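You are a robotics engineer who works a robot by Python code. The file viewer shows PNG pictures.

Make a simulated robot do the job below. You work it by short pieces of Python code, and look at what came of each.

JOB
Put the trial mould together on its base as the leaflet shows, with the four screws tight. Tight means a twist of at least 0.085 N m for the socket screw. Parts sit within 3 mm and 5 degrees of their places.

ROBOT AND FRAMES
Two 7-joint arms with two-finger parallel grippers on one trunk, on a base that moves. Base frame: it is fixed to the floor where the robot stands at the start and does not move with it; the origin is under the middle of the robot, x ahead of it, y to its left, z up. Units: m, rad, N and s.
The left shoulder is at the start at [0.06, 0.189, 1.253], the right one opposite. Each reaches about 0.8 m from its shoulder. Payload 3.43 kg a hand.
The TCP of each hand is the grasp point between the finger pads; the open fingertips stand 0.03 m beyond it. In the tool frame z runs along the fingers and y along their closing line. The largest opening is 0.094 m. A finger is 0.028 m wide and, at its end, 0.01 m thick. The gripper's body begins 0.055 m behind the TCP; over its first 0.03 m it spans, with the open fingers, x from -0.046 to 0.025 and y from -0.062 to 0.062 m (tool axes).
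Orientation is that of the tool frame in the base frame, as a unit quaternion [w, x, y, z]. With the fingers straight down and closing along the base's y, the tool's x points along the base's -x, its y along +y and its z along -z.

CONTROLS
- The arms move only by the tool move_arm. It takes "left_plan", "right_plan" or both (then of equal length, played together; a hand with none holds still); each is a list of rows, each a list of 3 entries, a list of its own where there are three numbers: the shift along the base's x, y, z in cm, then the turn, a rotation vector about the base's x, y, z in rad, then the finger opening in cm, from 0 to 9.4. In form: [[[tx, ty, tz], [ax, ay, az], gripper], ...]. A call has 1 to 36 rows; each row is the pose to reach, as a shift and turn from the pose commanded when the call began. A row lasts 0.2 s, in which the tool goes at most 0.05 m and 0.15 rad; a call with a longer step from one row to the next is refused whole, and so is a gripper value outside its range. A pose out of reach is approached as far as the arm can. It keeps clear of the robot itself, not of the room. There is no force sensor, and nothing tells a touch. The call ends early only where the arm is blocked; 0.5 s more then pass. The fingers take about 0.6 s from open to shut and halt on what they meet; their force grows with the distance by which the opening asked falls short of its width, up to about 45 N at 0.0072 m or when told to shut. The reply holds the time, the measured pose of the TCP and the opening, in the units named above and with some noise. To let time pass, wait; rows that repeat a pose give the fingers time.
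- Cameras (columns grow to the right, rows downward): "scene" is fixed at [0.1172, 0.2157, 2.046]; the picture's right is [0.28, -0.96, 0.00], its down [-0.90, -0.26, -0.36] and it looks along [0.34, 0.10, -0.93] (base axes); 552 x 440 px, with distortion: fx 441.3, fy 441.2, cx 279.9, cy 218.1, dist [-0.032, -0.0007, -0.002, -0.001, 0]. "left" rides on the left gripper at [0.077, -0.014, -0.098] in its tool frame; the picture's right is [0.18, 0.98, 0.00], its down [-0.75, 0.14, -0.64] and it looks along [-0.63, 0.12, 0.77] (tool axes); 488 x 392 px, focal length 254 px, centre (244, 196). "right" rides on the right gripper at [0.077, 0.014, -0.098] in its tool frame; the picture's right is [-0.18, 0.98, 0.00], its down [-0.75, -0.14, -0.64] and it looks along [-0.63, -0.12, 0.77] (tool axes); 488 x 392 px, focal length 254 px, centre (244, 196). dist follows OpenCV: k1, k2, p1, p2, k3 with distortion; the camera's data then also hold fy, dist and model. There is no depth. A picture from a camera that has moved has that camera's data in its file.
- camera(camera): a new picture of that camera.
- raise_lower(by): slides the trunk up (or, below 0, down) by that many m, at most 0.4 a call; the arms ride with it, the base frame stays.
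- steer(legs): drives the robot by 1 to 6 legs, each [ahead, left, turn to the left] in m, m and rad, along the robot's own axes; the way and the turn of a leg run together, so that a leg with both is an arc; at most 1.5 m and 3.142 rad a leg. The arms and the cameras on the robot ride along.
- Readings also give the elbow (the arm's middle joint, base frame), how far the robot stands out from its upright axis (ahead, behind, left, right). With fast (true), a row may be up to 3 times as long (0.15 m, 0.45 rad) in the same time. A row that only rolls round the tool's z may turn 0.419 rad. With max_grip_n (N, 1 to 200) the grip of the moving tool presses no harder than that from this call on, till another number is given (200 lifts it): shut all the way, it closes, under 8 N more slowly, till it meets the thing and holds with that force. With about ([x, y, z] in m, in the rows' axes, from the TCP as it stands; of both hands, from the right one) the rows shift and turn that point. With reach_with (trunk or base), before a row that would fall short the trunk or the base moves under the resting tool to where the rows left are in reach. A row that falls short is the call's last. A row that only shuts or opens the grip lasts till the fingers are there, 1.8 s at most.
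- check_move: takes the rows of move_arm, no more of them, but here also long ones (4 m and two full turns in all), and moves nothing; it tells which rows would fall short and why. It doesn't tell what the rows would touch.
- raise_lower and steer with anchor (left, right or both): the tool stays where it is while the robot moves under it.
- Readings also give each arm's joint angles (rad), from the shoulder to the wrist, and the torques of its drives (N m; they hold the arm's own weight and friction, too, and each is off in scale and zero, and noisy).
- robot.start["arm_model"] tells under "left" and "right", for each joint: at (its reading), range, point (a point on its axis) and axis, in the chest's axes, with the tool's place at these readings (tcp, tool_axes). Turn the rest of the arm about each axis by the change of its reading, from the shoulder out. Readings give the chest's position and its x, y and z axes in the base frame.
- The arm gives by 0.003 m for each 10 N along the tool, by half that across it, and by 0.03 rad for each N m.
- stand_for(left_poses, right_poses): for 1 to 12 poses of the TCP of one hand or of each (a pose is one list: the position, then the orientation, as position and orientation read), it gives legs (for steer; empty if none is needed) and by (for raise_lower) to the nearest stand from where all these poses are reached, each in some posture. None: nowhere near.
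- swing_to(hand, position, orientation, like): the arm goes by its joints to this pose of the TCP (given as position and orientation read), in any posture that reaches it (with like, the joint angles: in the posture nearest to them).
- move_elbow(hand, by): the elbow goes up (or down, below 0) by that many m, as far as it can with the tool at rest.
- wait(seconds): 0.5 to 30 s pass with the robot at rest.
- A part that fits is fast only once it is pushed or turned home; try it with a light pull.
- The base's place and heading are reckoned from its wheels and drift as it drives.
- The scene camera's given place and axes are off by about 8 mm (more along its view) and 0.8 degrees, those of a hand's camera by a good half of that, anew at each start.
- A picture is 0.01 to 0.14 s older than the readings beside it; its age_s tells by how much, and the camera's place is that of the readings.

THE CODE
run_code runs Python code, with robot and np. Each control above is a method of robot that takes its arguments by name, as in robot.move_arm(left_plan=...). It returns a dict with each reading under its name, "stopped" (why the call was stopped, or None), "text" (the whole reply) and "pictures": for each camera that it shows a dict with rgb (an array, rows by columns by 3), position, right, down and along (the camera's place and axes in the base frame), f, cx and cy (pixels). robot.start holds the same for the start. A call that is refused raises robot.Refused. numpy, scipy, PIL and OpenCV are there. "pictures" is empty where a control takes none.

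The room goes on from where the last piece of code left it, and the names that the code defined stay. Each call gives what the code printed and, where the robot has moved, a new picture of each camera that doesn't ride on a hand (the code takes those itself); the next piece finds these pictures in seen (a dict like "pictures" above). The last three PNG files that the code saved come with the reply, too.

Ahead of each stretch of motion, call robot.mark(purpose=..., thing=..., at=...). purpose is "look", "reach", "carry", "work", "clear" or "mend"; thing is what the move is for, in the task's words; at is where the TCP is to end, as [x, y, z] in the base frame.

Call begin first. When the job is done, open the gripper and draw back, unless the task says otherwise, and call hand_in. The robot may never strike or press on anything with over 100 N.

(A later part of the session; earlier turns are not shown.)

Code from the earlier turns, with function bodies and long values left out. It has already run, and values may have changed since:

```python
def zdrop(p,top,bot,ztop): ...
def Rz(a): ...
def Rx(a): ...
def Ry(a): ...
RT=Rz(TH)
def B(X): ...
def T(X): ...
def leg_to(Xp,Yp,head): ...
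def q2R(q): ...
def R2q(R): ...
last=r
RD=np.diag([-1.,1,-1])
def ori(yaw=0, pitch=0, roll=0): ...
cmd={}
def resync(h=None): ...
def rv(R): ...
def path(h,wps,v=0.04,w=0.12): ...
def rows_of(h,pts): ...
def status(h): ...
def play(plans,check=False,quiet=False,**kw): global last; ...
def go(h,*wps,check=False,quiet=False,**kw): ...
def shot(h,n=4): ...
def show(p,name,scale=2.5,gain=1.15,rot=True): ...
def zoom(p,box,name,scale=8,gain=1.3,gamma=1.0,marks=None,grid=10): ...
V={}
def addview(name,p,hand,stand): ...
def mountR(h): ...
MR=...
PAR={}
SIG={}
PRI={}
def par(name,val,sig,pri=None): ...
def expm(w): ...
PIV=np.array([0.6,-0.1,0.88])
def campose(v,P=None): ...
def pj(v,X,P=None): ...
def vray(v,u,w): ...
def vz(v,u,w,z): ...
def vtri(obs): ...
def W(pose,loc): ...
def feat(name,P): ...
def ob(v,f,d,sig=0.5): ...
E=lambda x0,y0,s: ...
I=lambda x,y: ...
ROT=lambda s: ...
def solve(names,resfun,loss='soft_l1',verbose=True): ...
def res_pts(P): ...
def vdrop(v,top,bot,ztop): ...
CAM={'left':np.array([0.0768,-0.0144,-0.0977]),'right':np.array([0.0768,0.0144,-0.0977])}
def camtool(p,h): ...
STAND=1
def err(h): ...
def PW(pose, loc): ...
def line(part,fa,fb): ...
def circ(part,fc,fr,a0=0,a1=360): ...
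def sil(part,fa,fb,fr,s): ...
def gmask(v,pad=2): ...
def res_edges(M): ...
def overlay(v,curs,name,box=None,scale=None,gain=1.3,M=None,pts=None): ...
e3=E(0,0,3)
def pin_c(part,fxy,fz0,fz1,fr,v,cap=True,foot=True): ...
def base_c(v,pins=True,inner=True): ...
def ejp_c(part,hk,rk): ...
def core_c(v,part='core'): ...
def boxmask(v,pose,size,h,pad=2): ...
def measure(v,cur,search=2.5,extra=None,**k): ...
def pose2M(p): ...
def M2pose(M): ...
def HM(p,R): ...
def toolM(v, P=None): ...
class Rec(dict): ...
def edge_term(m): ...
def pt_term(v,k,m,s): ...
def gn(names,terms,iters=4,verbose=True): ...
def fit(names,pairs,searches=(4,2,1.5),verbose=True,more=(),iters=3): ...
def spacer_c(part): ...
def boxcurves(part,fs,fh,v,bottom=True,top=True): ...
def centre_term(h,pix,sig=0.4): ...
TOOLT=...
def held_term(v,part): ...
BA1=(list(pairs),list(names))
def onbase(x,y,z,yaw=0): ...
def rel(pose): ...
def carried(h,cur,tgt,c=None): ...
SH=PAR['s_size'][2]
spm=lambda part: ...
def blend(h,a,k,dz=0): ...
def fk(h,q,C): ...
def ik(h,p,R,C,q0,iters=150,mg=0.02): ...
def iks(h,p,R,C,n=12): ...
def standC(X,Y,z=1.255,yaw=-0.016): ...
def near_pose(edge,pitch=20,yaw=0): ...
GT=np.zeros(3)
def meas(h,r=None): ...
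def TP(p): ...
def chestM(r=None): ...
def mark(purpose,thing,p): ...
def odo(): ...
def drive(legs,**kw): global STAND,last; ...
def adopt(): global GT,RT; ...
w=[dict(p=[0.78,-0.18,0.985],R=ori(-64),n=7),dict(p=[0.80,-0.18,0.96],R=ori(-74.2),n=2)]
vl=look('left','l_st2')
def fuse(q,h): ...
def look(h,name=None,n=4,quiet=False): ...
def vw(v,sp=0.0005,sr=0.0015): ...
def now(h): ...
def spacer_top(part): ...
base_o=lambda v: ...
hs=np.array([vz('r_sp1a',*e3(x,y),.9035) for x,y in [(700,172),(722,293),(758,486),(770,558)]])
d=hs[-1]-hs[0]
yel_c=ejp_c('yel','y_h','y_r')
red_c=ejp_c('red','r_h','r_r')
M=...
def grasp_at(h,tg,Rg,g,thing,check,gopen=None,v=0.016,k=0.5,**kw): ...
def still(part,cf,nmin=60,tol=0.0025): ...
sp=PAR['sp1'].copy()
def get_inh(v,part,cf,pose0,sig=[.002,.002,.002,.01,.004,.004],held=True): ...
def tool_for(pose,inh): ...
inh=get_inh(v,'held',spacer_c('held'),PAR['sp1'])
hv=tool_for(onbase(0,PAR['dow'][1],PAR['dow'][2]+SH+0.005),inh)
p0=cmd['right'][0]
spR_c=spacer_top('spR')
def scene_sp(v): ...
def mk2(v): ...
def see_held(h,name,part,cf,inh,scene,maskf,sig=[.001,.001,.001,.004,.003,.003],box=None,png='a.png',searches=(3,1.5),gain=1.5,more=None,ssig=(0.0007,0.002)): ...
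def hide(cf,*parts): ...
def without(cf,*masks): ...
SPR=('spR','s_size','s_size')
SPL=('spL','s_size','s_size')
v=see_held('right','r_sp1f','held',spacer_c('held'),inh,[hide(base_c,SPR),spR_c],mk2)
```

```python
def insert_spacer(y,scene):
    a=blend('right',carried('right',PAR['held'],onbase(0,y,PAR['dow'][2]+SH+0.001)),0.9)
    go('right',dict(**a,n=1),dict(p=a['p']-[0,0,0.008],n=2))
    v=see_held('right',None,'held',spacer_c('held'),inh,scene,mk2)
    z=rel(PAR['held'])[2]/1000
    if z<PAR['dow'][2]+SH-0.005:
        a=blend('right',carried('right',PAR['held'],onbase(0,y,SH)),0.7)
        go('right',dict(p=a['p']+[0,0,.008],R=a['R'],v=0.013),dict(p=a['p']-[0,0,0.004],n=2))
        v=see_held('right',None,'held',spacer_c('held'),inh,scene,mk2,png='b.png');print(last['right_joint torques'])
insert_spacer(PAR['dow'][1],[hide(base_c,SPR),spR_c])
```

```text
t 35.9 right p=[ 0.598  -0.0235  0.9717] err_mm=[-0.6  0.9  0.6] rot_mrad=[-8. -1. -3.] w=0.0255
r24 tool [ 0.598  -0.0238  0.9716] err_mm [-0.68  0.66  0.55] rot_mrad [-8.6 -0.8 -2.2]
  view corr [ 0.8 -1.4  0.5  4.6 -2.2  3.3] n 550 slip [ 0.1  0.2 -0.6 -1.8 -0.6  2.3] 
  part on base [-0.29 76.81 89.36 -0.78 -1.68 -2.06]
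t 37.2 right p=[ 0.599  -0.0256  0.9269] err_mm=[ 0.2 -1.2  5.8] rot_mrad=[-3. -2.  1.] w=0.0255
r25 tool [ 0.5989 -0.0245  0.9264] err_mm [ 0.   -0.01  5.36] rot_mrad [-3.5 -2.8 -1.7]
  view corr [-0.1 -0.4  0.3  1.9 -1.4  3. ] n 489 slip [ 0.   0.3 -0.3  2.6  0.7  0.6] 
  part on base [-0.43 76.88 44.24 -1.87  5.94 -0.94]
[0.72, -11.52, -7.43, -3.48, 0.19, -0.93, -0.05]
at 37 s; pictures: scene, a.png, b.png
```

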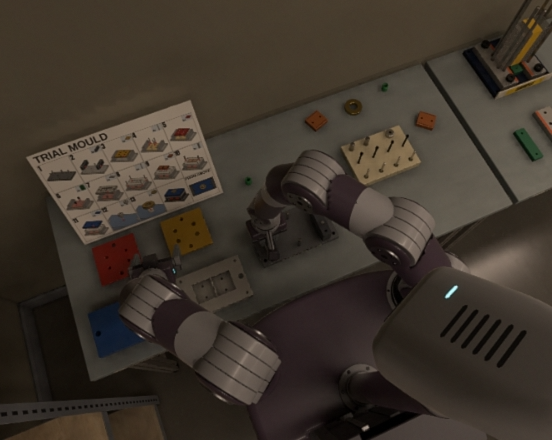

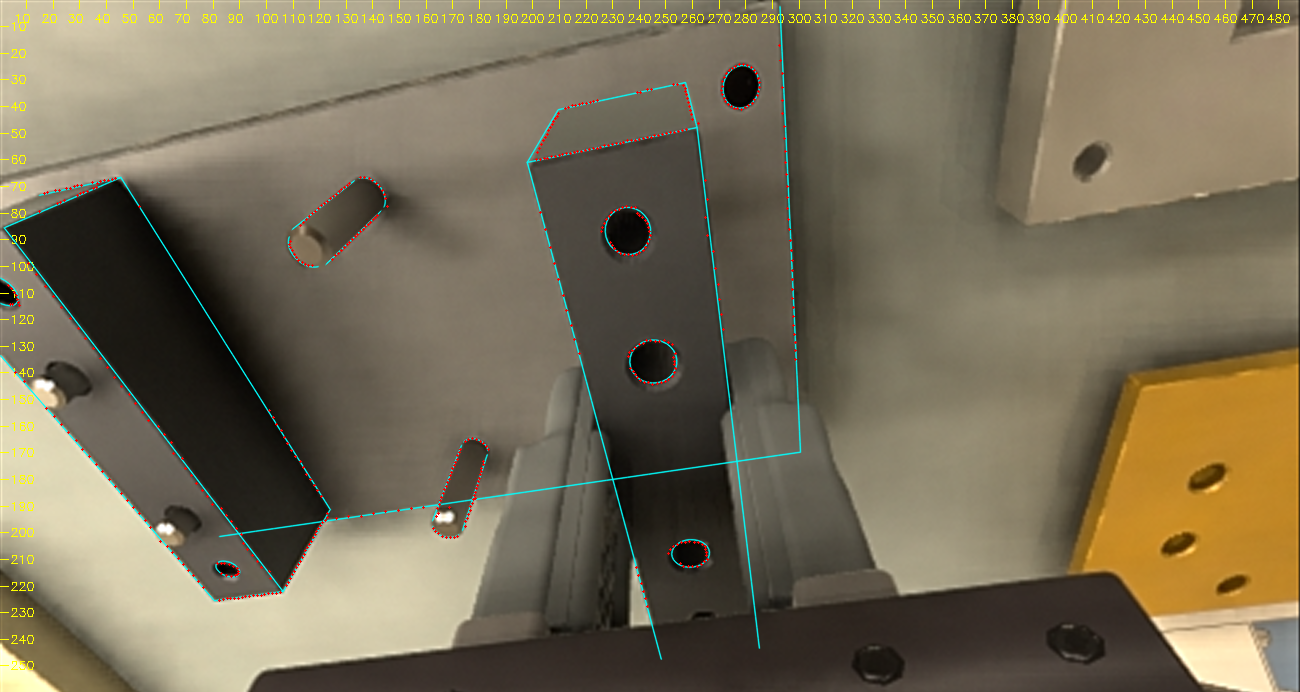

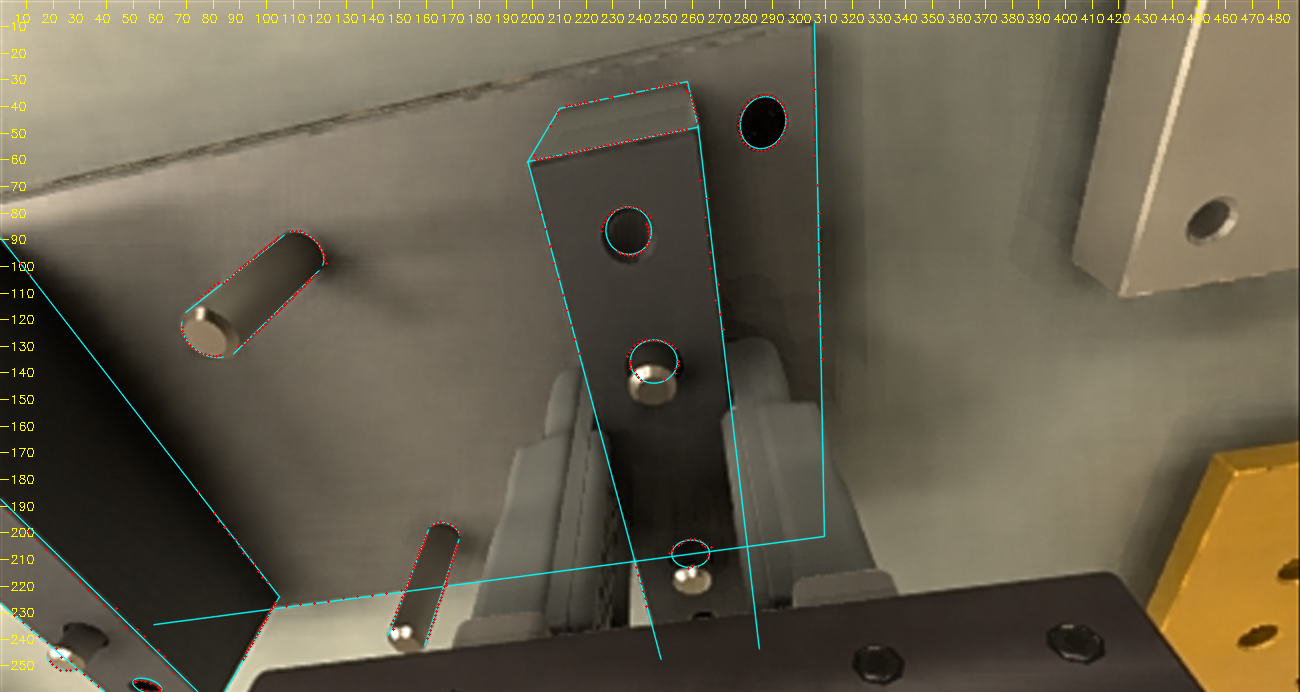

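```python
par('spL',onbase(0,PAR['dow'][1],SH)[:4],[.0003,.0003,.0002,.004]);spL_c=spacer_top('spL')
p0=cmd['right'][0]
mark('clear','second spacer block',p0+[0,0,0.07])
go('right',dict(p=p0+[0,0,0.005],g=0.05,n=2),dict(p=p0+[0,0,0.06],n=2))
FX,FZ=.0138,.0298
def two(pose,th,gap,pn=18,pf=-2,zf=0.001,zn=0.0025,hx=None):
    """tool poses for the plate at pose (top centre); gap>0 stands off, <0 squeezes"""
    Mp=pose2M(pose);hx=hx or PAR['y_size'][0];out={}
    for h,pit,s,z in [('left',pf,1,zf),('right',pn,-1,zn)]:
        g=gap[h] if isinstance(gap,dict) else gap
        R=ori(0,pit);p=np.array([s*(hx+g),0,-th+z])-R@np.array([s*FX,0,FZ]);N=Mp@HM(p,R);out[h]=dict(p=N[:3,3],R=N[:3,:3])
    return out
YH=PAR['y_h'][0];y=np.array([*PAR['yel'],0,0])
up=lambda p,dz,dx=0,dy=0:np.array(p)+np.r_[dx,dy,dz,np.zeros(len(p)-3)]
seq=[two(up(y,.045),YH,.004),two(y,YH,0),two(up(y,.07),YH,0),two(onbase(.05,.14,.08),YH,0),two(onbase(0,0,.08),YH,0),two(onbase(0,0,YH),YH,0)]
def chk(seqs,g={'left':.07,'right':.06}):
    pl={h:[(s[h]['p'],s[h]['R'],g[h]) for s in seqs] for h in seqs[0]}
    print(robot.check_move(**{h+'_plan':rows_of(h,pl[h]) for h in pl})['text'])
chk(seq)
for h in cmd: chk([{h:s[h]} for s in seq])
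print(last['left_joint angles'],last['right_joint angles'])
C=chestM()
for h in cmd:
    q=np.array(last[h+'_joint angles']) if h=='right' else np.array([0,1,.3,1,0,.6,0])
    for s in seq: q,e=ik(h,s[h]['p'],s[h]['R'],C,q);print(h,s[h]['p'],np.round(q,2),round(e,4))
```

```text
t 38.5 right p=[ 0.5996 -0.0226  0.9818] err_mm=[0.7 1.9 0.7] rot_mrad=[-5. -3. -4.] w=0.0494
left hand would fall short: row 1 (row 1: the arm can't take that pose from this posture; short by 0.065 m and 0.314 rad; no clear posture reaches the last pose from here; it does with the base -0.071 m ahead and -0.071 to the left and the trunk moved by -0.15; it does with the tool turned by [0.524, -0.07, -0.017] rad about the base axes; with reach_with the robot looks for a place from which the rows are in reach)
left hand would fall short: row 1, 5, 6 (row 1: the arm can't take that pose from this posture; short by 0.065 m and 0.314 rad; no clear posture reaches the last pose from here; it does with the base -0.071 m ahead and -0.071 to the left and the trunk moved by -0.15; it does with the tool turned by [0.524, -0.07, -0.017] rad about the base axes; with reach_with the robot looks for a place from which the rows are in reach)
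every row is in reach
[0.623, -0.023, 1.679, 1.232, 2.142, 0.625, -2.84] [-0.614, 0.583, 0.545, 1.635, -0.017, 0.372, 0.637]
left [0.7903 0.1752 0.9517] [ 0.08  1.06  0.31  1.03 -0.01  0.78 -0.08] 0.0
left [0.7863 0.1752 0.9067] [ 0.08  1.16  0.32  0.97 -0.01  0.72 -0.08] 0.0
left [0.7863 0.1752 0.9767] [ 0.08  0.98  0.32  1.08 -0.01  0.79 -0.08] 0.0
left [0.724  0.0366 0.9779] [-0.22  0.79  0.45  1.31  0.01  0.63  0.21] 0.0
left [ 0.6716 -0.1025  0.9779] [-0.54  0.81  0.44  1.29  0.03  0.64  0.52] 0.0
left [ 0.6716 -0.1025  0.9065] [-0.54  0.99  0.45  1.17  0.03  0.55  0.51] 0.0
right [0.6287 0.1778 0.948 ] [-0.99  1.04  0.38  1.01 -0.48  0.59  1.38] 0.0
right [0.6327 0.1777 0.903 ] [-0.98  1.18  0.36  0.91 -0.5   0.56  1.4 ] 0.0
right [0.6327 0.1777 0.973 ] [-0.98  0.99  0.37  1.04 -0.46  0.62  1.34] 0.0
right [0.5703 0.0392 0.9741] [-0.91  0.42  0.89  1.47 -0.98  0.3   1.84] 0.0
right [ 0.518  -0.1     0.9741] [-0.69 -0.29  1.57  1.6  -1.49  0.2   2.15] 0.0
right [ 0.518  -0.1     0.9028] [-0.69  0.04  1.64  1.37 -2.22  0.25  2.91] 0.0
at 38 s; pictures: scene
```

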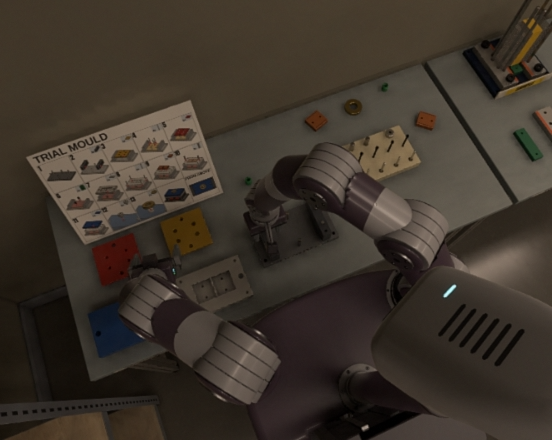

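```python
def sim(h,pts,q=None,C=None,pr=True):
    C=chestM() if C is None else C;q=np.array(last[h+'_joint angles'] if q is None else q);p0,R0=cmd[h];out=[]
    for s in pts:
        a=rv(s['R']@R0.T);n=max(1,int(max(np.linalg.norm(s['p']-p0)/.02,np.linalg.norm(a)/.08)))
        for i in range(1,n+1): q,e=ik(h,p0+(s['p']-p0)*i/n,expm(a*i/n)@R0,C,q)
        p0,R0=s['p'],s['R'];out.append(q)
        if pr: print(h,s['p'],np.round(q,2),round(e,4))
    return out
pre=[{'left':dict(p=np.array([.70,.27,1.02]),R=ori(-22,27)),'right':dict(p=np.array([.60,-.02,1.0]),R=ori(0,4))},
     {'left':dict(p=np.array([.76,.22,1.01]),R=ori(-10,6)),'right':dict(p=np.array([.60,.05,1.0]),R=ori(0,10))}]
for pn,pf in [(18,-2),(14,-2),(10,-2)]:
    tw=lambda p,g:two(p,YH,g,pn,pf)
    seq=pre+[tw(up(y,.045),.004),tw(y,0),tw(up(y,.07),0),tw(onbase(.05,.14,.08),0),tw(onbase(0.02,0.06,.08),0),tw(onbase(0,0,.08),0),tw(onbase(0,0,.045),0),tw(onbase(0,0,YH),0)]
    print(pn,pf);chk(seq);sim('right',[s['right'] for s in seq[3:]])
sim('left',[s['left'] for s in seq]);
```

```text
18 -2
left hand would fall short: row 3 (row 3: the arm would meet the other arm; short by 0.01 m and 0.035 rad; no clear posture reaches the last pose from here; it does with the base -0.071 m ahead and -0.071 to the left and the trunk moved by -0.15; it does with the tool turned by [0.524, -0.07, -0.017] rad about the base axes; with reach_with the robot looks for a place from which the rows are in reach)
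right [0.6327 0.1777 0.903 ] [-0.98  1.18  0.37  0.9  -0.5   0.56  1.39] 0.0
right [0.6327 0.1777 0.973 ] [-0.98  0.99  0.38  1.03 -0.46  0.62  1.34] 0.0
right [0.5703 0.0392 0.9741] [-0.91  0.41  0.91  1.46 -0.97  0.3   1.83] 0.0
right [ 0.539  -0.0403  0.9741] [-0.81  0.01  1.32  1.51 -1.27  0.24  2.05] 0.0
right [ 0.518  -0.1     0.9741] [-0.69 -0.29  1.57  1.6  -1.49  0.2   2.15] 0.0
right [ 0.518  -0.1     0.9391] [-0.69 -0.16  1.64  1.48 -1.87  0.21  2.54] 0.0
right [ 0.518  -0.1     0.9028] [-0.69  0.04  1.64  1.37 -2.22  0.25  2.91] 0.0
14 -2
every row is in reach
right [0.6344 0.1777 0.9045] [-0.96  1.21  0.31  0.9  -0.35  0.6   1.24] 0.0
right [0.6344 0.1777 0.9745] [-0.96  1.02  0.32  1.02 -0.33  0.66  1.2 ] 0.0
right [0.5721 0.0392 0.9756] [-0.87  0.49  0.76  1.53 -0.74  0.28  1.58] 0.0
right [ 0.5407 -0.0403  0.9756] [-0.77  0.11  1.17  1.58 -1.06  0.19  1.81] 0.0
right [ 0.5197 -0.1     0.9756] [-0.65 -0.19  1.45  1.63 -1.23  0.15  1.86] 0.0
right [ 0.5197 -0.1     0.9406] [-0.65 -0.17  1.64  1.44 -1.31  0.15  1.95] 0.0
right [ 0.5197 -0.1     0.9043] [-0.65  0.03  1.64  1.33 -1.92  0.16  2.56] 0.0
10 -2
every row is in reach
right [0.6363 0.1776 0.9058] [-0.93  1.25  0.26  0.87 -0.23  0.66  1.11] 0.0
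right [0.6363 0.1776 0.9758] [-0.93  1.06  0.27  0.99 -0.21  0.72  1.09] 0.0
right [0.5739 0.0391 0.977 ] [-0.84  0.56  0.63  1.58 -0.47  0.29  1.29] 0.0
right [ 0.5426 -0.0404  0.977 ] [-0.74  0.24  0.98  1.68 -0.8   0.16  1.52] 0.0
right [ 0.5216 -0.1     0.977 ] [-0.61 -0.04  1.27  1.7  -0.98  0.12  1.58] 0.0
right [ 0.5216 -0.1     0.942 ] [-0.61 -0.04  1.48  1.5  -1.03  0.12  1.63] 0.0
right [ 0.5216 -0.1     0.9057] [-0.61  0.02  1.64  1.29 -1.11  0.11  1.71] 0.0
left [0.7  0.27 1.02] [ 0.48  0.39  0.78  1.55  1.29  0.36 -2.07] 0.0
left [0.76 0.22 1.01] [ 0.2   0.94 -0.    1.61  0.07  0.5  -0.42] 0.0
left [0.7903 0.1752 0.9517] [ 0.08  1.23 -0.06  1.28 -0.01  0.73 -0.08] 0.0
left [0.7863 0.1752 0.9067] [ 0.08  1.33 -0.05  1.22 -0.01  0.68 -0.08] 0.0
left [0.7863 0.1752 0.9767] [ 0.08  1.16 -0.07  1.34 -0.01  0.75 -0.08] 0.0
left [0.724  0.0366 0.9779] [-0.22  1.    0.01  1.59  0.01  0.57  0.21] 0.0
left [ 0.6926 -0.0429  0.9779] [-0.41  0.99  0.02  1.61  0.02  0.56  0.38] 0.0
left [ 0.6716 -0.1025  0.9779] [-0.54  1.01  0.    1.57  0.03  0.58  0.52] 0.0
left [ 0.6716 -0.1025  0.9429] [-0.54  1.1   0.02  1.52  0.03  0.53  0.51] 0.0
left [ 0.6716 -0.1025  0.9065] [-0.54  1.19  0.03  1.46  0.04  0.49  0.51] 0.0
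at 38 s; pictures: scene
```

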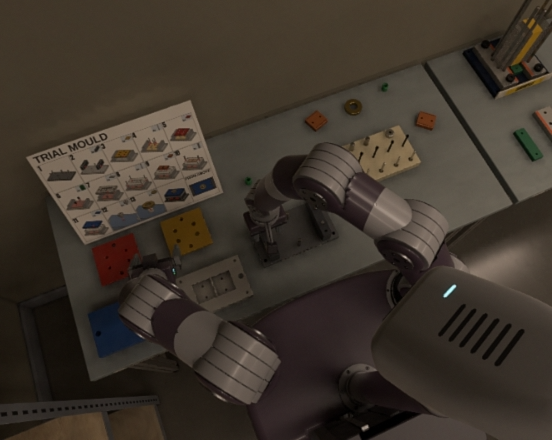

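```python
tw=lambda p,g,th=None,**k:two(p,th or YH,g,12,-2,**{'zf':0.002,**k})
for gp in (-0.005,-0.012,-0.02):
    seq=pre+[tw(up(y,.045),.003),tw(y,gp),tw(up(y,.07),gp),tw(onbase(.05,.14,.08),gp),tw(onbase(0.02,0.06,.08),gp),tw(onbase(0,0,.08),gp),tw(onbase(0,0,.045),gp),tw(onbase(0,0,YH),gp)]
    print(gp);chk(seq)
def go2(*steps,g=None,**kw):
    """steps: (poses per hand, number of rows)"""
    pl={h:path(h,[dict(**s[h],n=n,**({'g':g[h]} if g else {})) for s,n in steps]) for h in steps[0][0]}
    return play(pl,**kw)
st=[(pre[0],5),(pre[1],5),(tw(up(y,.07),{'left':.002,'right':.012}),4),(tw(up(y,.035),{'left':.002,'right':.006}),2)]
mark('reach','yellow plate',tw(y,0)['left']['p'])
go2(*st,g={'left':.07,'right':.06})
vl=look('left','l_y1');vr=look('right','r_y1');print(last['left_joint angles'],last['right_joint angles'])
overlay(vl,yel_c(vl),'a.png',box=(0,0,488,280));overlay(vr,yel_c(vr)+core_c(vr),'b.png',box=(0,0,488,280))
```

```text
-0.005
left hand would fall short: row 3 (row 3: the arm would meet the other arm; short by 0.008 m and 0.017 rad; the last pose is in reach with the trunk moved by -0.25 m; with reach_with the robot looks for a place from which the rows are in reach)
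-0.012
left hand would fall short: row 3 (row 3: the arm would meet the other arm; short by 0.008 m and 0.017 rad; the last pose is in reach with the trunk moved by -0.25 m; with reach_with the robot looks for a place from which the rows are in reach)
-0.02
left hand would fall short: row 3 (row 3: the arm would meet the other arm; short by 0.008 m and 0.017 rad; the last pose is in reach with the trunk moved by -0.25 m; with reach_with the robot looks for a place from which the rows are in reach)
t 43.0 left p=[0.7896 0.1764 0.9417] err_mm=[ 1.2  1.2 -1. ] rot_mrad=[-3.  0. -5.] w=0.0703
t 43.0 right p=[0.6311 0.181  0.942 ] err_mm=[1.8 3.3 1.8] rot_mrad=[-10.  -1.   1.] w=0.0594
l_y1 tool [0.7894 0.175  0.9408] err_mm [ 1.1  -0.16 -1.9 ] rot_mrad [-2.7  1.  -5.7]
r_y1 tool [0.6316 0.181  0.9414] err_mm [2.25 3.27 1.25] rot_mrad [-9.7 -1.1 -0.5]
[0.08, 1.262, -0.122, 1.332, -0.003, 0.705, -0.084] [-0.96, 1.014, 0.565, 0.74, -0.272, 0.723, 1.155]
at 43 s; pictures: scene, a.png, b.png
```

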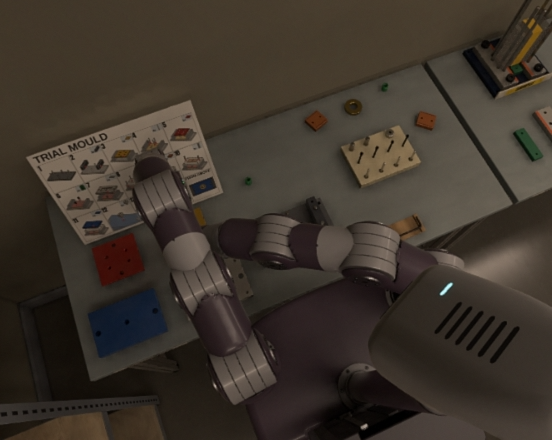

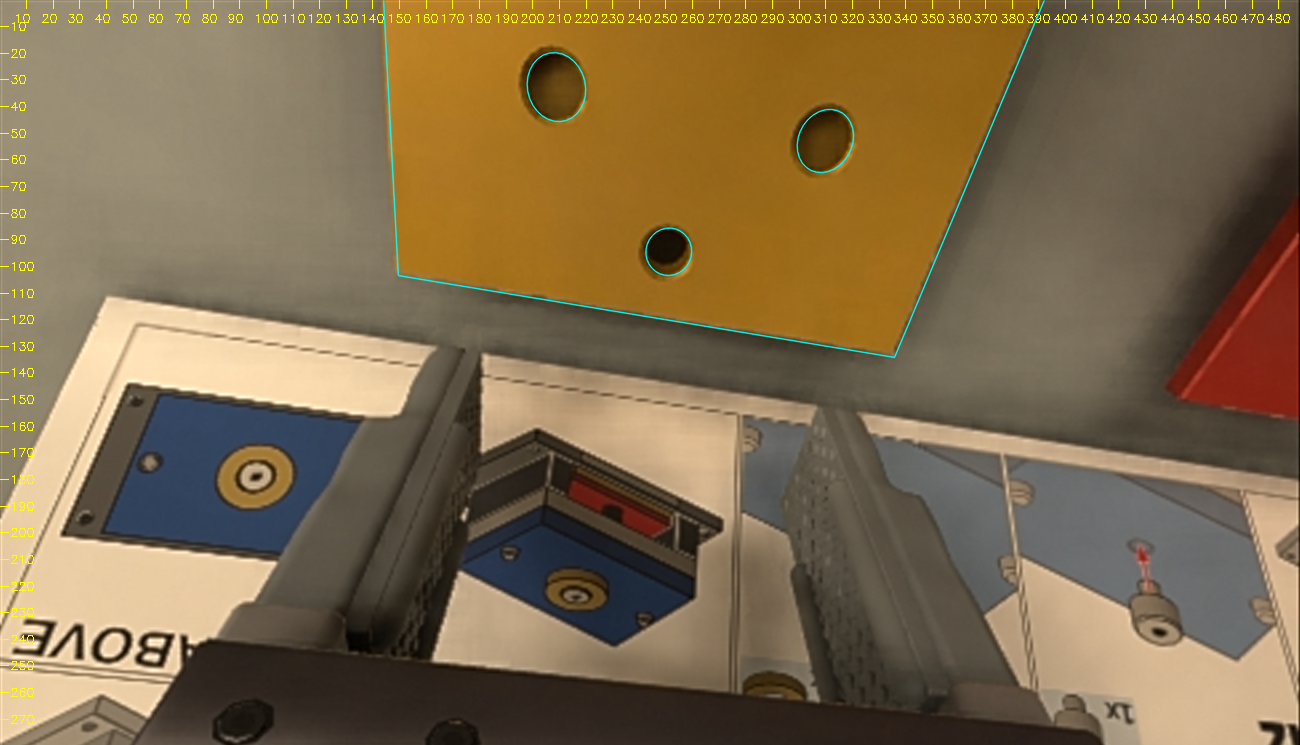

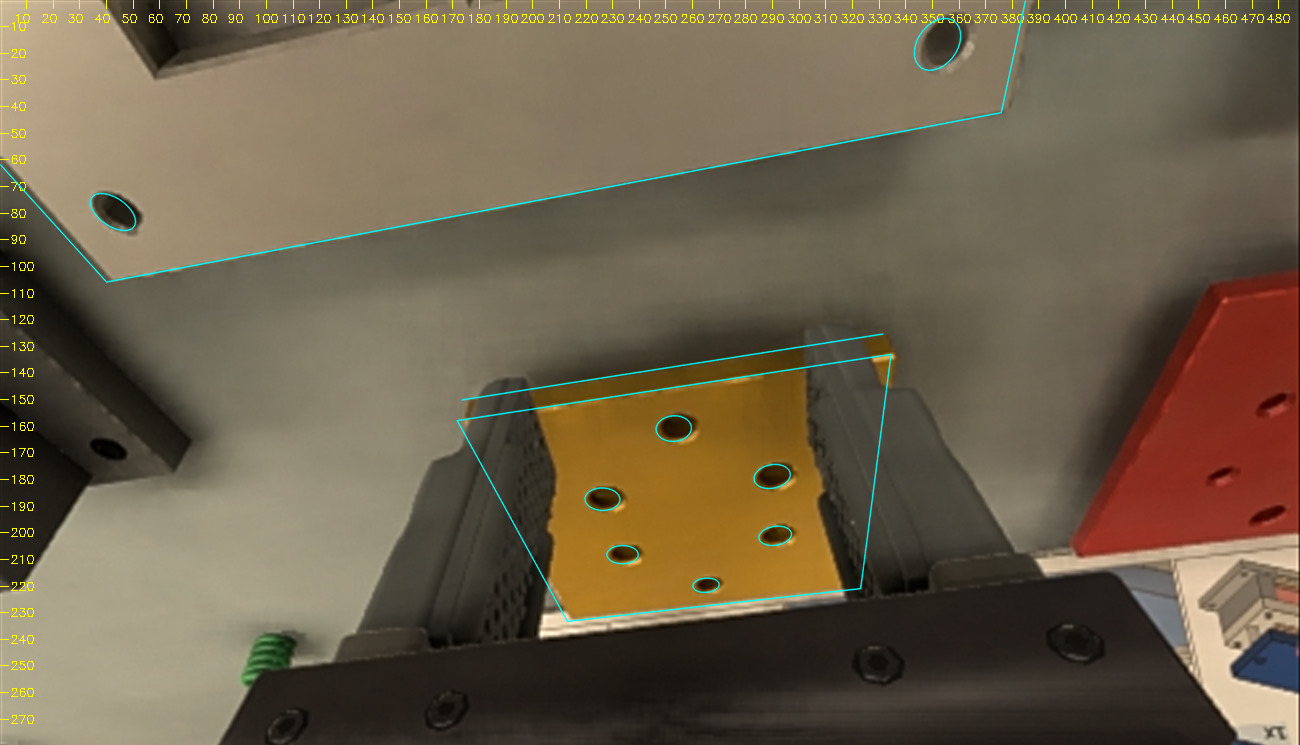

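```python
def heldmask(v,inh_,size,h): return boxmask(v,M2pose(toolM(v)@inh_),size,h)
pairs=list(BA1[0])
pairs+=[('r_c1',hide(base_c,SPR)),('r_c1',spR_c),('r_sp1a',hide(base_o,SPR)),('r_sp1a',spR_c),('l_st2',yel_c),('l_st2',red_c),('l_y1',yel_c),('l_y1',red_c),('r_y1',yel_c),('r_y1',red_c),('r_y1',core_c),('r_y1',hide(base_o,SPL))]
for v in ['r_sp1f','r24','r25']:
    m=heldmask(v,inh,PAR['s_size'],SH);pairs+=[(v,without(hide(base_c,SPR),m)),(v,without(spR_c,m)),(v,without(core_c,m)),(v,without(yel_c,m))]
for v in dict(pairs):
    vw(v);SIG['vw_'+v][:]=[.0006]*3+[.002]*3
names=[n for n in BA1[1] if not n.startswith('vw_')]+['st2','spR']+[vw(v) for v in dict(pairs)]
M=fit(names,pairs,(3,1.5),more=TOOLT+[held_term('r_sp2f','sp2f')]);BA2=(list(pairs),list(names))
y=np.array([*PAR['yel'],0,0])
for gp in (-0.005,-0.012):
    seq=[tw(y,.002),tw(y,gp),tw(up(y,.035),gp),tw(up(y,.07),gp)]+[tw(up(y,.07)*(1-s)+s*onbase(0,0,.08),gp) for s in np.linspace(.1,1,10)]+[tw(onbase(0,0,z),gp) for z in(.06,.04,.02,YH)]
    print(gp);chk(seq)
```

```text
he_left [ 0.98 -1.92 -2.13  3.84 -0.2  10.27] +- [0.21 0.34 0.4  1.14 1.2  1.05]
he_right [-5.21  4.11 -5.82  1.77  2.35 -7.63] +- [0.13 0.3  0.37 0.78 0.92 0.94]
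st0 [ -0.31  -8.78   0.15  -0.1   -0.26 -21.55] +- [0.77 0.85 0.41 0.93 0.93 2.41]
fin [13.43 47.69 29.51] +- [0.17 0.23 0.6 ]
rail [ 23.99  21.58  39.23 -64.2 ] +- [0.72 0.3  0.5  0.62]
base [ 598.73 -100.91  875.85  -16.58] +- [0.25 0.21 0.21 1.03]
yel [713.15 176.91 884.83 -16.53] +- [0.43 0.39 0.25 1.26]
red [716.46 376.9  882.6  -15.24] +- [0.6  0.6  0.31 1.67]
core [532.76 159.87 897.21 -17.82] +- [0.4  0.34 0.23 1.13]
sp2a [ 536.72 -447.33  902.91 1549.42] +- [0.39 0.5  0.53 1.99]
sp2 [ 595.69 -404.48  902.69 1631.2 ] +- [0.41 0.47 0.49 1.89]
sp2f [ 596.96 -177.51  983.78  -15.7    -4.83   -4.72] +- [0.27 0.24 0.32 1.6  2.54 1.78]
b_size [ 64.41 114.41] +- [0.08 0.12]
b_h [15.86] +- [0.12]
b_bolt [ 49.97 103.98] +- [0.07 0.11]
b_r [4.7  3.02] +- [0.03 0.05]
scr [46.98 76.88] +- [0.06 0.09]
dow [23.98 76.91 53.18] +- [0.04 0.09 0.1 ]
gui [42.96 42.8 ] +- [0.05 0.11]
pin_r [3.9  4.77] +- [0.02 0.02]
y_size [57.95 59.81] +- [0.08 0.08]
y_h [8.52] +- [0.06]
r_h [6.58] +- [0.07]
y_r [5.08 5.63] +- [0.05 0.03]
r_r [4.9  3.22] +- [0.07 0.06]
ej [16.04 27.45] +- [0.05 0.05]
c_size [59.91 89.67] +- [0.09 0.1 ]
c_h [20.69] +- [0.1]
c_r [3.55 7.25] +- [0.03 0.1 ]
pil [77.09] +- [0.19]
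s_size [59.59 12.64 43.62] +- [0.07 0.02 0.1 ]
s_r [4.27 3.61] +- [0.03 0.03]
s_ch [0.41] +- [0.07]
st2 [ 0.09  0.07 -0.02  0.19 -0.17  0.57] +- [0.39 0.37 0.23 0.56 0.59 1.04]
spR [ 597.17 -178.09  919.6   -17.34] +- [0.24 0.21 0.19 1.32]
vw_L0 [-0.   -0.03  0.22 -0.56 -1.49 -0.28] +- [0.6  0.6  0.43 1.35 1.42 1.99]
vw_L1 [-0.25  0.17 -0.08 -0.01  0.77 -0.81] +- [0.38 0.37 0.3  1.12 1.26 1.15]
vw_R1 [ 0.38  0.33 -0.11  1.46  1.55  1.9 ] +- [0.33 0.32 0.27 0.9  1.01 0.94]
vw_r_sp2f [-0.1   0.39  0.2  -0.39 -0.55 -0.77] +- [0.32 0.29 0.28 1.07 1.18 1.01]
vw_Lc [-0.1  -0.46 -0.98 -0.2   1.6  -0.13] +- [0.41 0.4  0.33 1.08 1.17 1.23]
vw_r_sp2a [-0.1  -0.48  0.38 -0.5   0.16  0.97] +- [0.44 0.48 0.47 1.42 1.81 1.66]
vw_r_sp2b [-0.26 -0.35  0.6   1.7   0.4  -0.18] +- [0.42 0.41 0.4  1.6  1.65 1.69]
vw_r_sp2c [-0.26  0.27 -0.2   0.23  0.52  0.73] +- [0.42 0.39 0.39 1.3  1.84 1.55]
vw_r_sp2d [ 0.52  0.08 -0.39 -1.86 -0.21 -0.68] +- [0.4  0.38 0.38 1.21 1.58 1.53]
vw_r_c1 [ 0.6  -0.14  0.62  0.91  0.86 -1.67] +- [0.31 0.28 0.26 1.04 1.13 0.97]
vw_r_sp1a [-0.56 -0.26 -0.05 -1.96  2.45 -1.13] +- [0.45 0.44 0.38 1.43 1.54 1.4 ]
vw_l_st2 [ 0.65  0.3  -0.23  0.23  0.95  0.5 ] +- [0.37 0.38 0.34 1.13 1.22 1.29]
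vw_l_y1 [-0.19  0.53 -0.07  1.03  0.44  0.24] +- [0.38 0.37 0.32 1.37 1.71 1.3 ]
vw_r_y1 [-0.39 -0.84 -0.01 -0.09 -0.82 -0.01] +- [0.3  0.32 0.26 0.93 0.99 1.  ]
vw_r_sp1f [-0.13 -0.66 -0.16  0.36  0.14  0.7 ] +- [0.29 0.29 0.24 0.87 0.98 0.85]
vw_r24 [ 0.77  0.09  0.42  0.37 -1.    0.48] +- [0.29 0.29 0.24 0.87 0.98 0.86]
vw_r25 [-0.16  0.84  0.03 -1.89 -0.67  0.34] +- [0.28 0.28 0.24 0.84 0.96 0.87]
n 7338 median|r| px 0.185
-0.005
every row is in reach
-0.012
every row is in reach
at 43 s; pictures: scene
```

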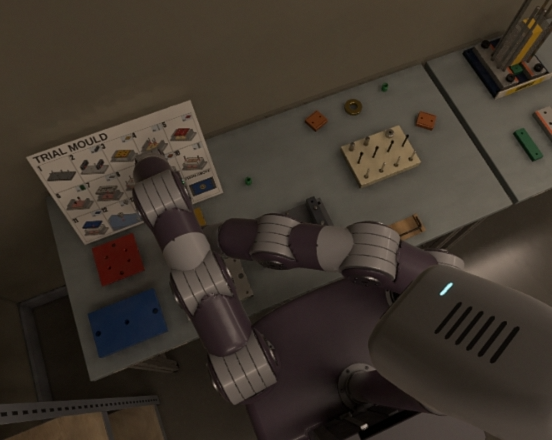

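```python
def trim(h,v,k=0.7,kr=0.4):
    A=toolM(v);p,R=cmd[h];cmd[h]=(p+k*(A[:3,3]-p),expm(kr*rv(A[:3,:3]@R.T))@R)
SH=PAR['s_size'][2];YH=PAR['y_h'][0];RH=PAR['r_h'][0];PAR['spL']=onbase(0,PAR['dow'][1],SH)[:4];PRI['spL']=PAR['spL'].copy()
trim('left','l_y1');trim('right','r_y1')
def tips(h,v,pose,th):
    A=np.linalg.inv(pose2M(pose))@toolM(v);w=V[v]['w']/2+.003;s=1 if h=='left' else -1
    X=np.array([[s*FX,sy*w,FZ,1] for sy in(-1,1)])@A.T
    return np.round(np.c_[s*X[:,0]-PAR['y_size'][0],X[:,1],X[:,2]+th]*1000,1).tolist()
go2((tw(up(y,.012),{'left':.002,'right':.004}),2),(tw(y,{'left':.002,'right':.003}),2))
vl=look('left','l_y2');vr=look('right','r_y2')
M=fit([vw(vl),vw(vr)],[(vl,yel_c),(vr,yel_c),(vr,core_c),(vl,red_c)],(3,1.5))
print('gap,y,height above the underside',tips('left',vl,y,YH),tips('right',vr,y,YH))
overlay(vl,yel_c(vl),'a.png',box=(100,0,400,230),M=M);overlay(vr,yel_c(vr),'b.png',box=(130,80,380,260),M=M)
T0={h:last[h+'_joint torques'] for h in cmd};print(T0)
```

```text
t 44.3 left p=[0.7874 0.175  0.9071] err_mm=[-0.5 -0.7 -0.5] rot_mrad=[-3.  0. -5.] w=0.0703
t 44.3 right p=[0.633  0.1786 0.9045] err_mm=[ 0.5  0.3 -0.6] rot_mrad=[-1. -2.  1.] w=0.0594
l_y2 tool [0.788  0.1749 0.907 ] err_mm [ 0.07 -0.78 -0.58] rot_mrad [-2.7  1.1 -4.9]
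r_y2 tool [0.6331 0.1792 0.9047] err_mm [ 0.54  1.   -0.38] rot_mrad [-2.2 -2.7  0.2]
vw_l_y2 [ 0.73  0.24 -0.32  1.39 -0.86  0.16] +- [0.17 0.18 0.09 1.22 1.31 0.99]
vw_r_y2 [-0.36 -0.5   0.35 -0.44 -1.14 -1.04] +- [0.1  0.2  0.1  1.13 0.74 0.73]
n 381 median|r| px 0.211
gap,y,height above the underside [[2.7, -38.3, 1.3], [3.0, 38.0, 1.2]] [[2.7, -32.3, 2.8], [2.7, 33.1, 2.6]]
{'left': [0.11, -16.91, -9.09, -3.35, -0.02, 0.05, 0.07], 'right': [0.06, -16.33, -9.5, -4.86, -0.23, -0.07, 0.1]}
at 44 s; pictures: scene, a.png, b.png
```

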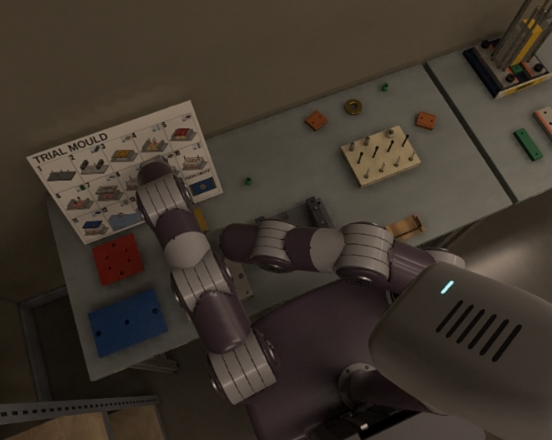

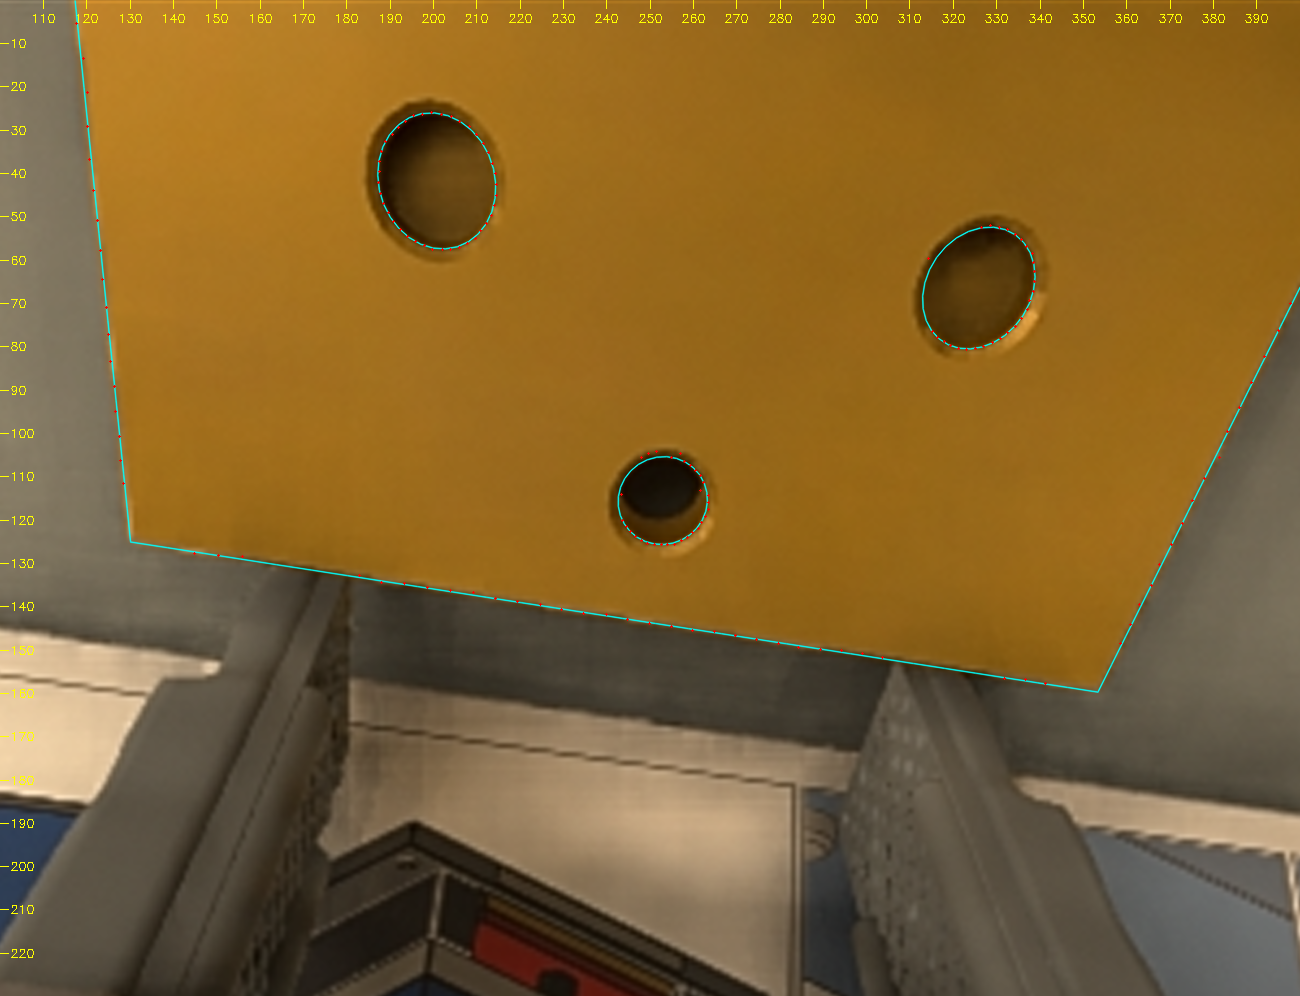

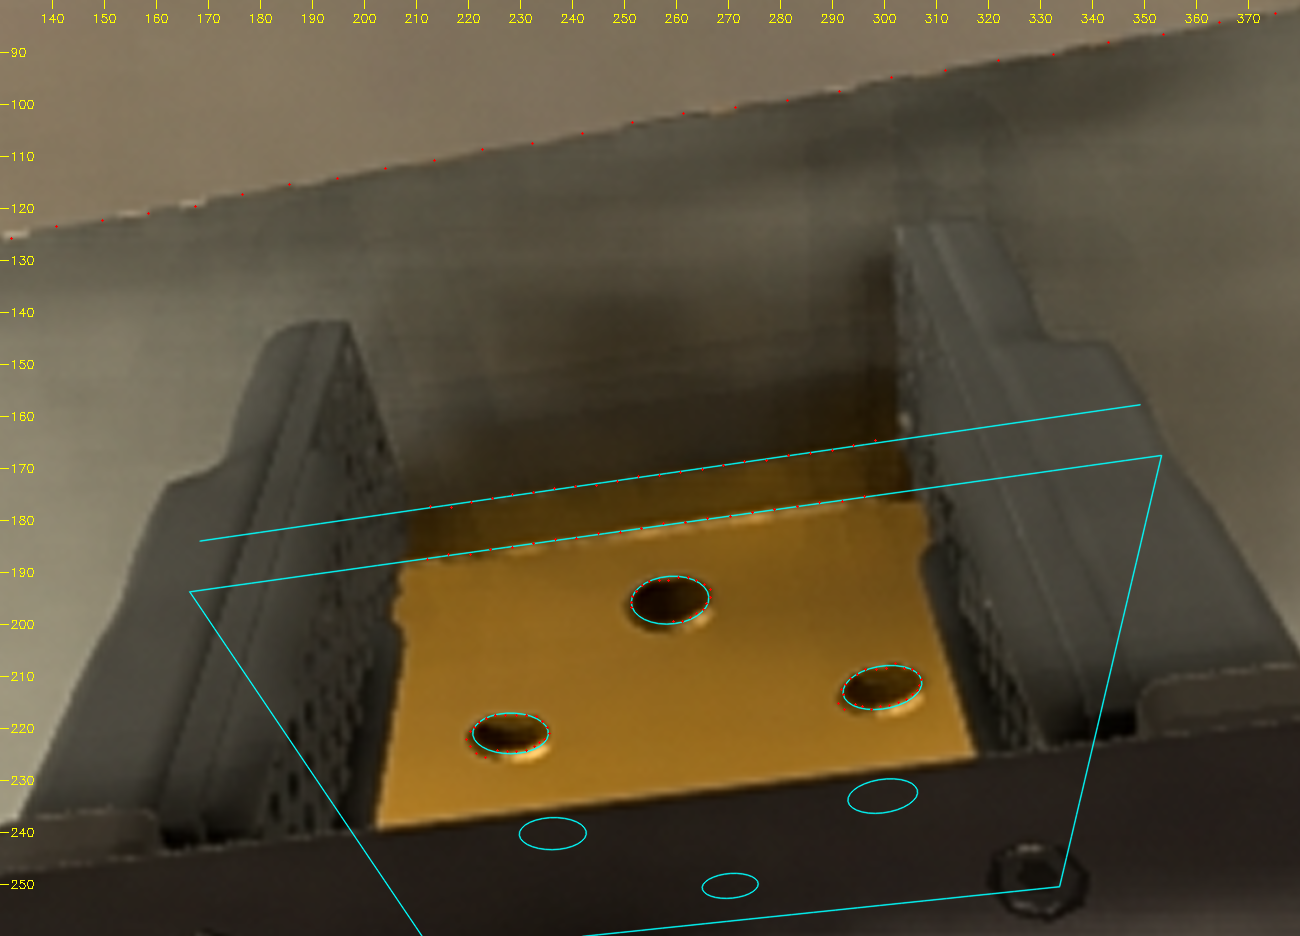

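```python
def force(h,t0):
    q=np.array(last[h+'_joint angles']);p,R,pts,ax=fk(h,q,chestM());tip=p+R@[0,0,.03];J=np.cross(ax,tip-pts)
    w=np.array([1,.5,.7,1,2,2,1.]);return np.round(np.linalg.lstsq(J*w[:,None],(np.array(last[h+'_joint torques'])-t0)*w,rcond=None)[0],1)
trim('left','l_y2',.8);trim('right','r_y2',.8)
mark('reach','yellow plate',tw(y,0)['left']['p'])
go2((tw(y,0),1),(tw(y,-0.004),2))
vl=look('left','l_y3');vr=look('right','r_y3')
par('held',y,[.002,.002,.0003,.02,.003,.003]);heldY=ejp_c('held','y_h','y_r')
M=fit(['held',vw(vl),vw(vr)],[(vl,heldY),(vr,heldY),(vr,core_c),(vl,red_c)],(3,1.5))
print('gap,y,height',tips('left',vl,PAR['held'],YH),tips('right',vr,PAR['held'],YH))
print({h:force(h,T0[h]) for h in cmd})
```

```text
t 45.3 left p=[0.7857 0.1748 0.9093] err_mm=[ 3.8 -1.   1.7] rot_mrad=[ -2. -15.  -3.] w=0.0703
t 45.3 right p=[0.6361 0.1765 0.9027] err_mm=[-3.4 -1.6 -2.4] rot_mrad=[-7.  7. -2.] w=0.0594
l_y3 tool [0.7852 0.1746 0.9097] err_mm [ 3.25 -1.21  2.04] rot_mrad [ -2.1 -13.5  -2.7]
r_y3 tool [0.6355 0.1769 0.903 ] err_mm [-4.   -1.19 -2.06] rot_mrad [-6.3  6.4 -2. ]
held [713.12 176.8  885.04 -18.26  -1.27   1.83] +- [0.25 0.12 0.17 1.76 1.81 2.12]
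vw_l_y3 [ 0.28  0.08 -0.17  1.11 -0.53  0.29] +- [0.27 0.22 0.19 1.08 1.37 1.34]
vw_r_y3 [-0.15 -0.05  0.57  0.18 -0.72 -1.59] +- [0.12 0.2  0.1  1.15 1.19 0.75]
n 393 median|r| px 0.196
gap,y,height [[-0.0, -38.7, 3.7], [-0.0, 37.6, 3.7]] [[0.3, -34.3, 0.8], [0.2, 31.1, 0.5]]
{'left': array([-8.5,  0.3, -0.3]), 'right': array([10.7, -0.5,  0.1])}
at 45 s; pictures: scene
```

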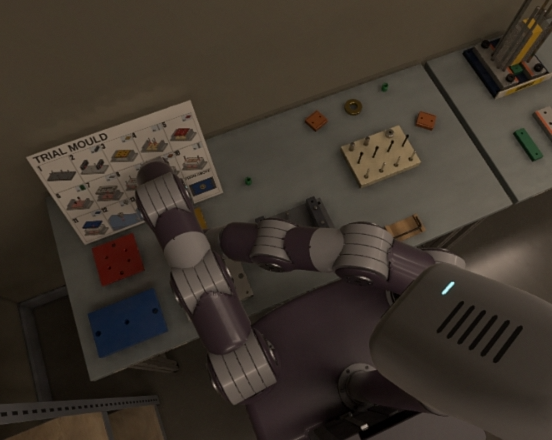

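```python
print(last['text'])
for h in cmd:
    print(h,'dtau',np.array(last[h+'_joint torques'])-T0[h])
    q=np.array(last[h+'_joint angles']);p,R,pts,ax=fk(h,q,chestM());print(' fk-meas',np.round((p-now(h)[0])*1000,1),np.round(rv(R@now(h)[1].T)*1000,1))
    tip=p+R@[0,0,.03];print(np.cross(ax,tip-pts).T)
overlay('l_y3',heldY('l_y3'),'a.png',box=(100,0,400,230),M=M);overlay('r_y3',heldY('r_y3'),'b.png',box=(130,80,380,260),M=M)
```

```text
time_s: 45.3
left_position: [0.5023, 0.63, 0.9095]
left_orientation: [-0.009, -0.324, 0.946, -0.004]
left_gripper_width: 0.0703
left_joint angles: [0.08, 1.33, -0.108, 1.307, -0.003, 0.632, -0.08]
left_joint torques: [0.52, -13.31, -5.65, 0.45, -0.13, 2.05, 0.0]
left_elbow: [0.3707, 0.5055, 1.3157]
right_position: [0.3848, 0.5374, 0.9028]
right_orientation: [0.097, -0.323, 0.941, 0.03]
right_gripper_width: 0.0594
right_joint angles: [-0.946, 1.136, 0.583, 0.616, -0.262, 0.707, 1.14]
right_joint torques: [4.87, -18.09, -12.55, -7.46, -1.46, -0.98, -0.02]
right_elbow: [0.3554, 0.2914, 1.269]
left joints allow a turn about the tool's z of: [2.793, -2.967]
right joints allow a turn about the tool's z of: [1.92, -4.189]
trunk travel left (down, up): [-0.828, 0.162]
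robot x, y, heading: [0.2061, 0.1056, 0.661]
stands out: [0.605, 0.252, 0.284, 0.279]
chest position: [0.2071, 0.11, 1.2574]
chest axes: [[0.7876, 0.6162, -0.0019], [-0.6162, 0.7876, -0.0015], [0.0006, 0.0023, 1.0]]
left dtau [ 0.41  3.6   3.44  3.8  -0.11  2.   -0.07]
 fk-meas [-0.9  0.5  0.8] [ 0.4 -1.2  1.4]
[[-0.0323 -0.3763 -0.414  -0.4355  0.0086 -0.2345 -0.    ]
 [ 0.4936 -0.0251 -0.0273 -0.0284 -0.1385 -0.0146  0.    ]
 [-0.0008 -0.4943 -0.3401 -0.1791 -0.      0.0047  0.    ]]
right dtau [ 4.81 -1.76 -3.05 -2.6  -1.23 -0.91 -0.12]
 fk-meas [-1.6 -0.3  0.6] [ 0.  -1.2 -0.2]
[[ 0.4112 -0.2292 -0.2691 -0.2345 -0.1346 -0.1001  0.0001]
 [-0.3557 -0.308  -0.3614 -0.3149  0.0661 -0.2118 -0.    ]
 [ 0.0003 -0.5415 -0.3974 -0.2456 -0.0286 -0.0186  0.    ]]
at 45 s; pictures: a.png, b.png
```

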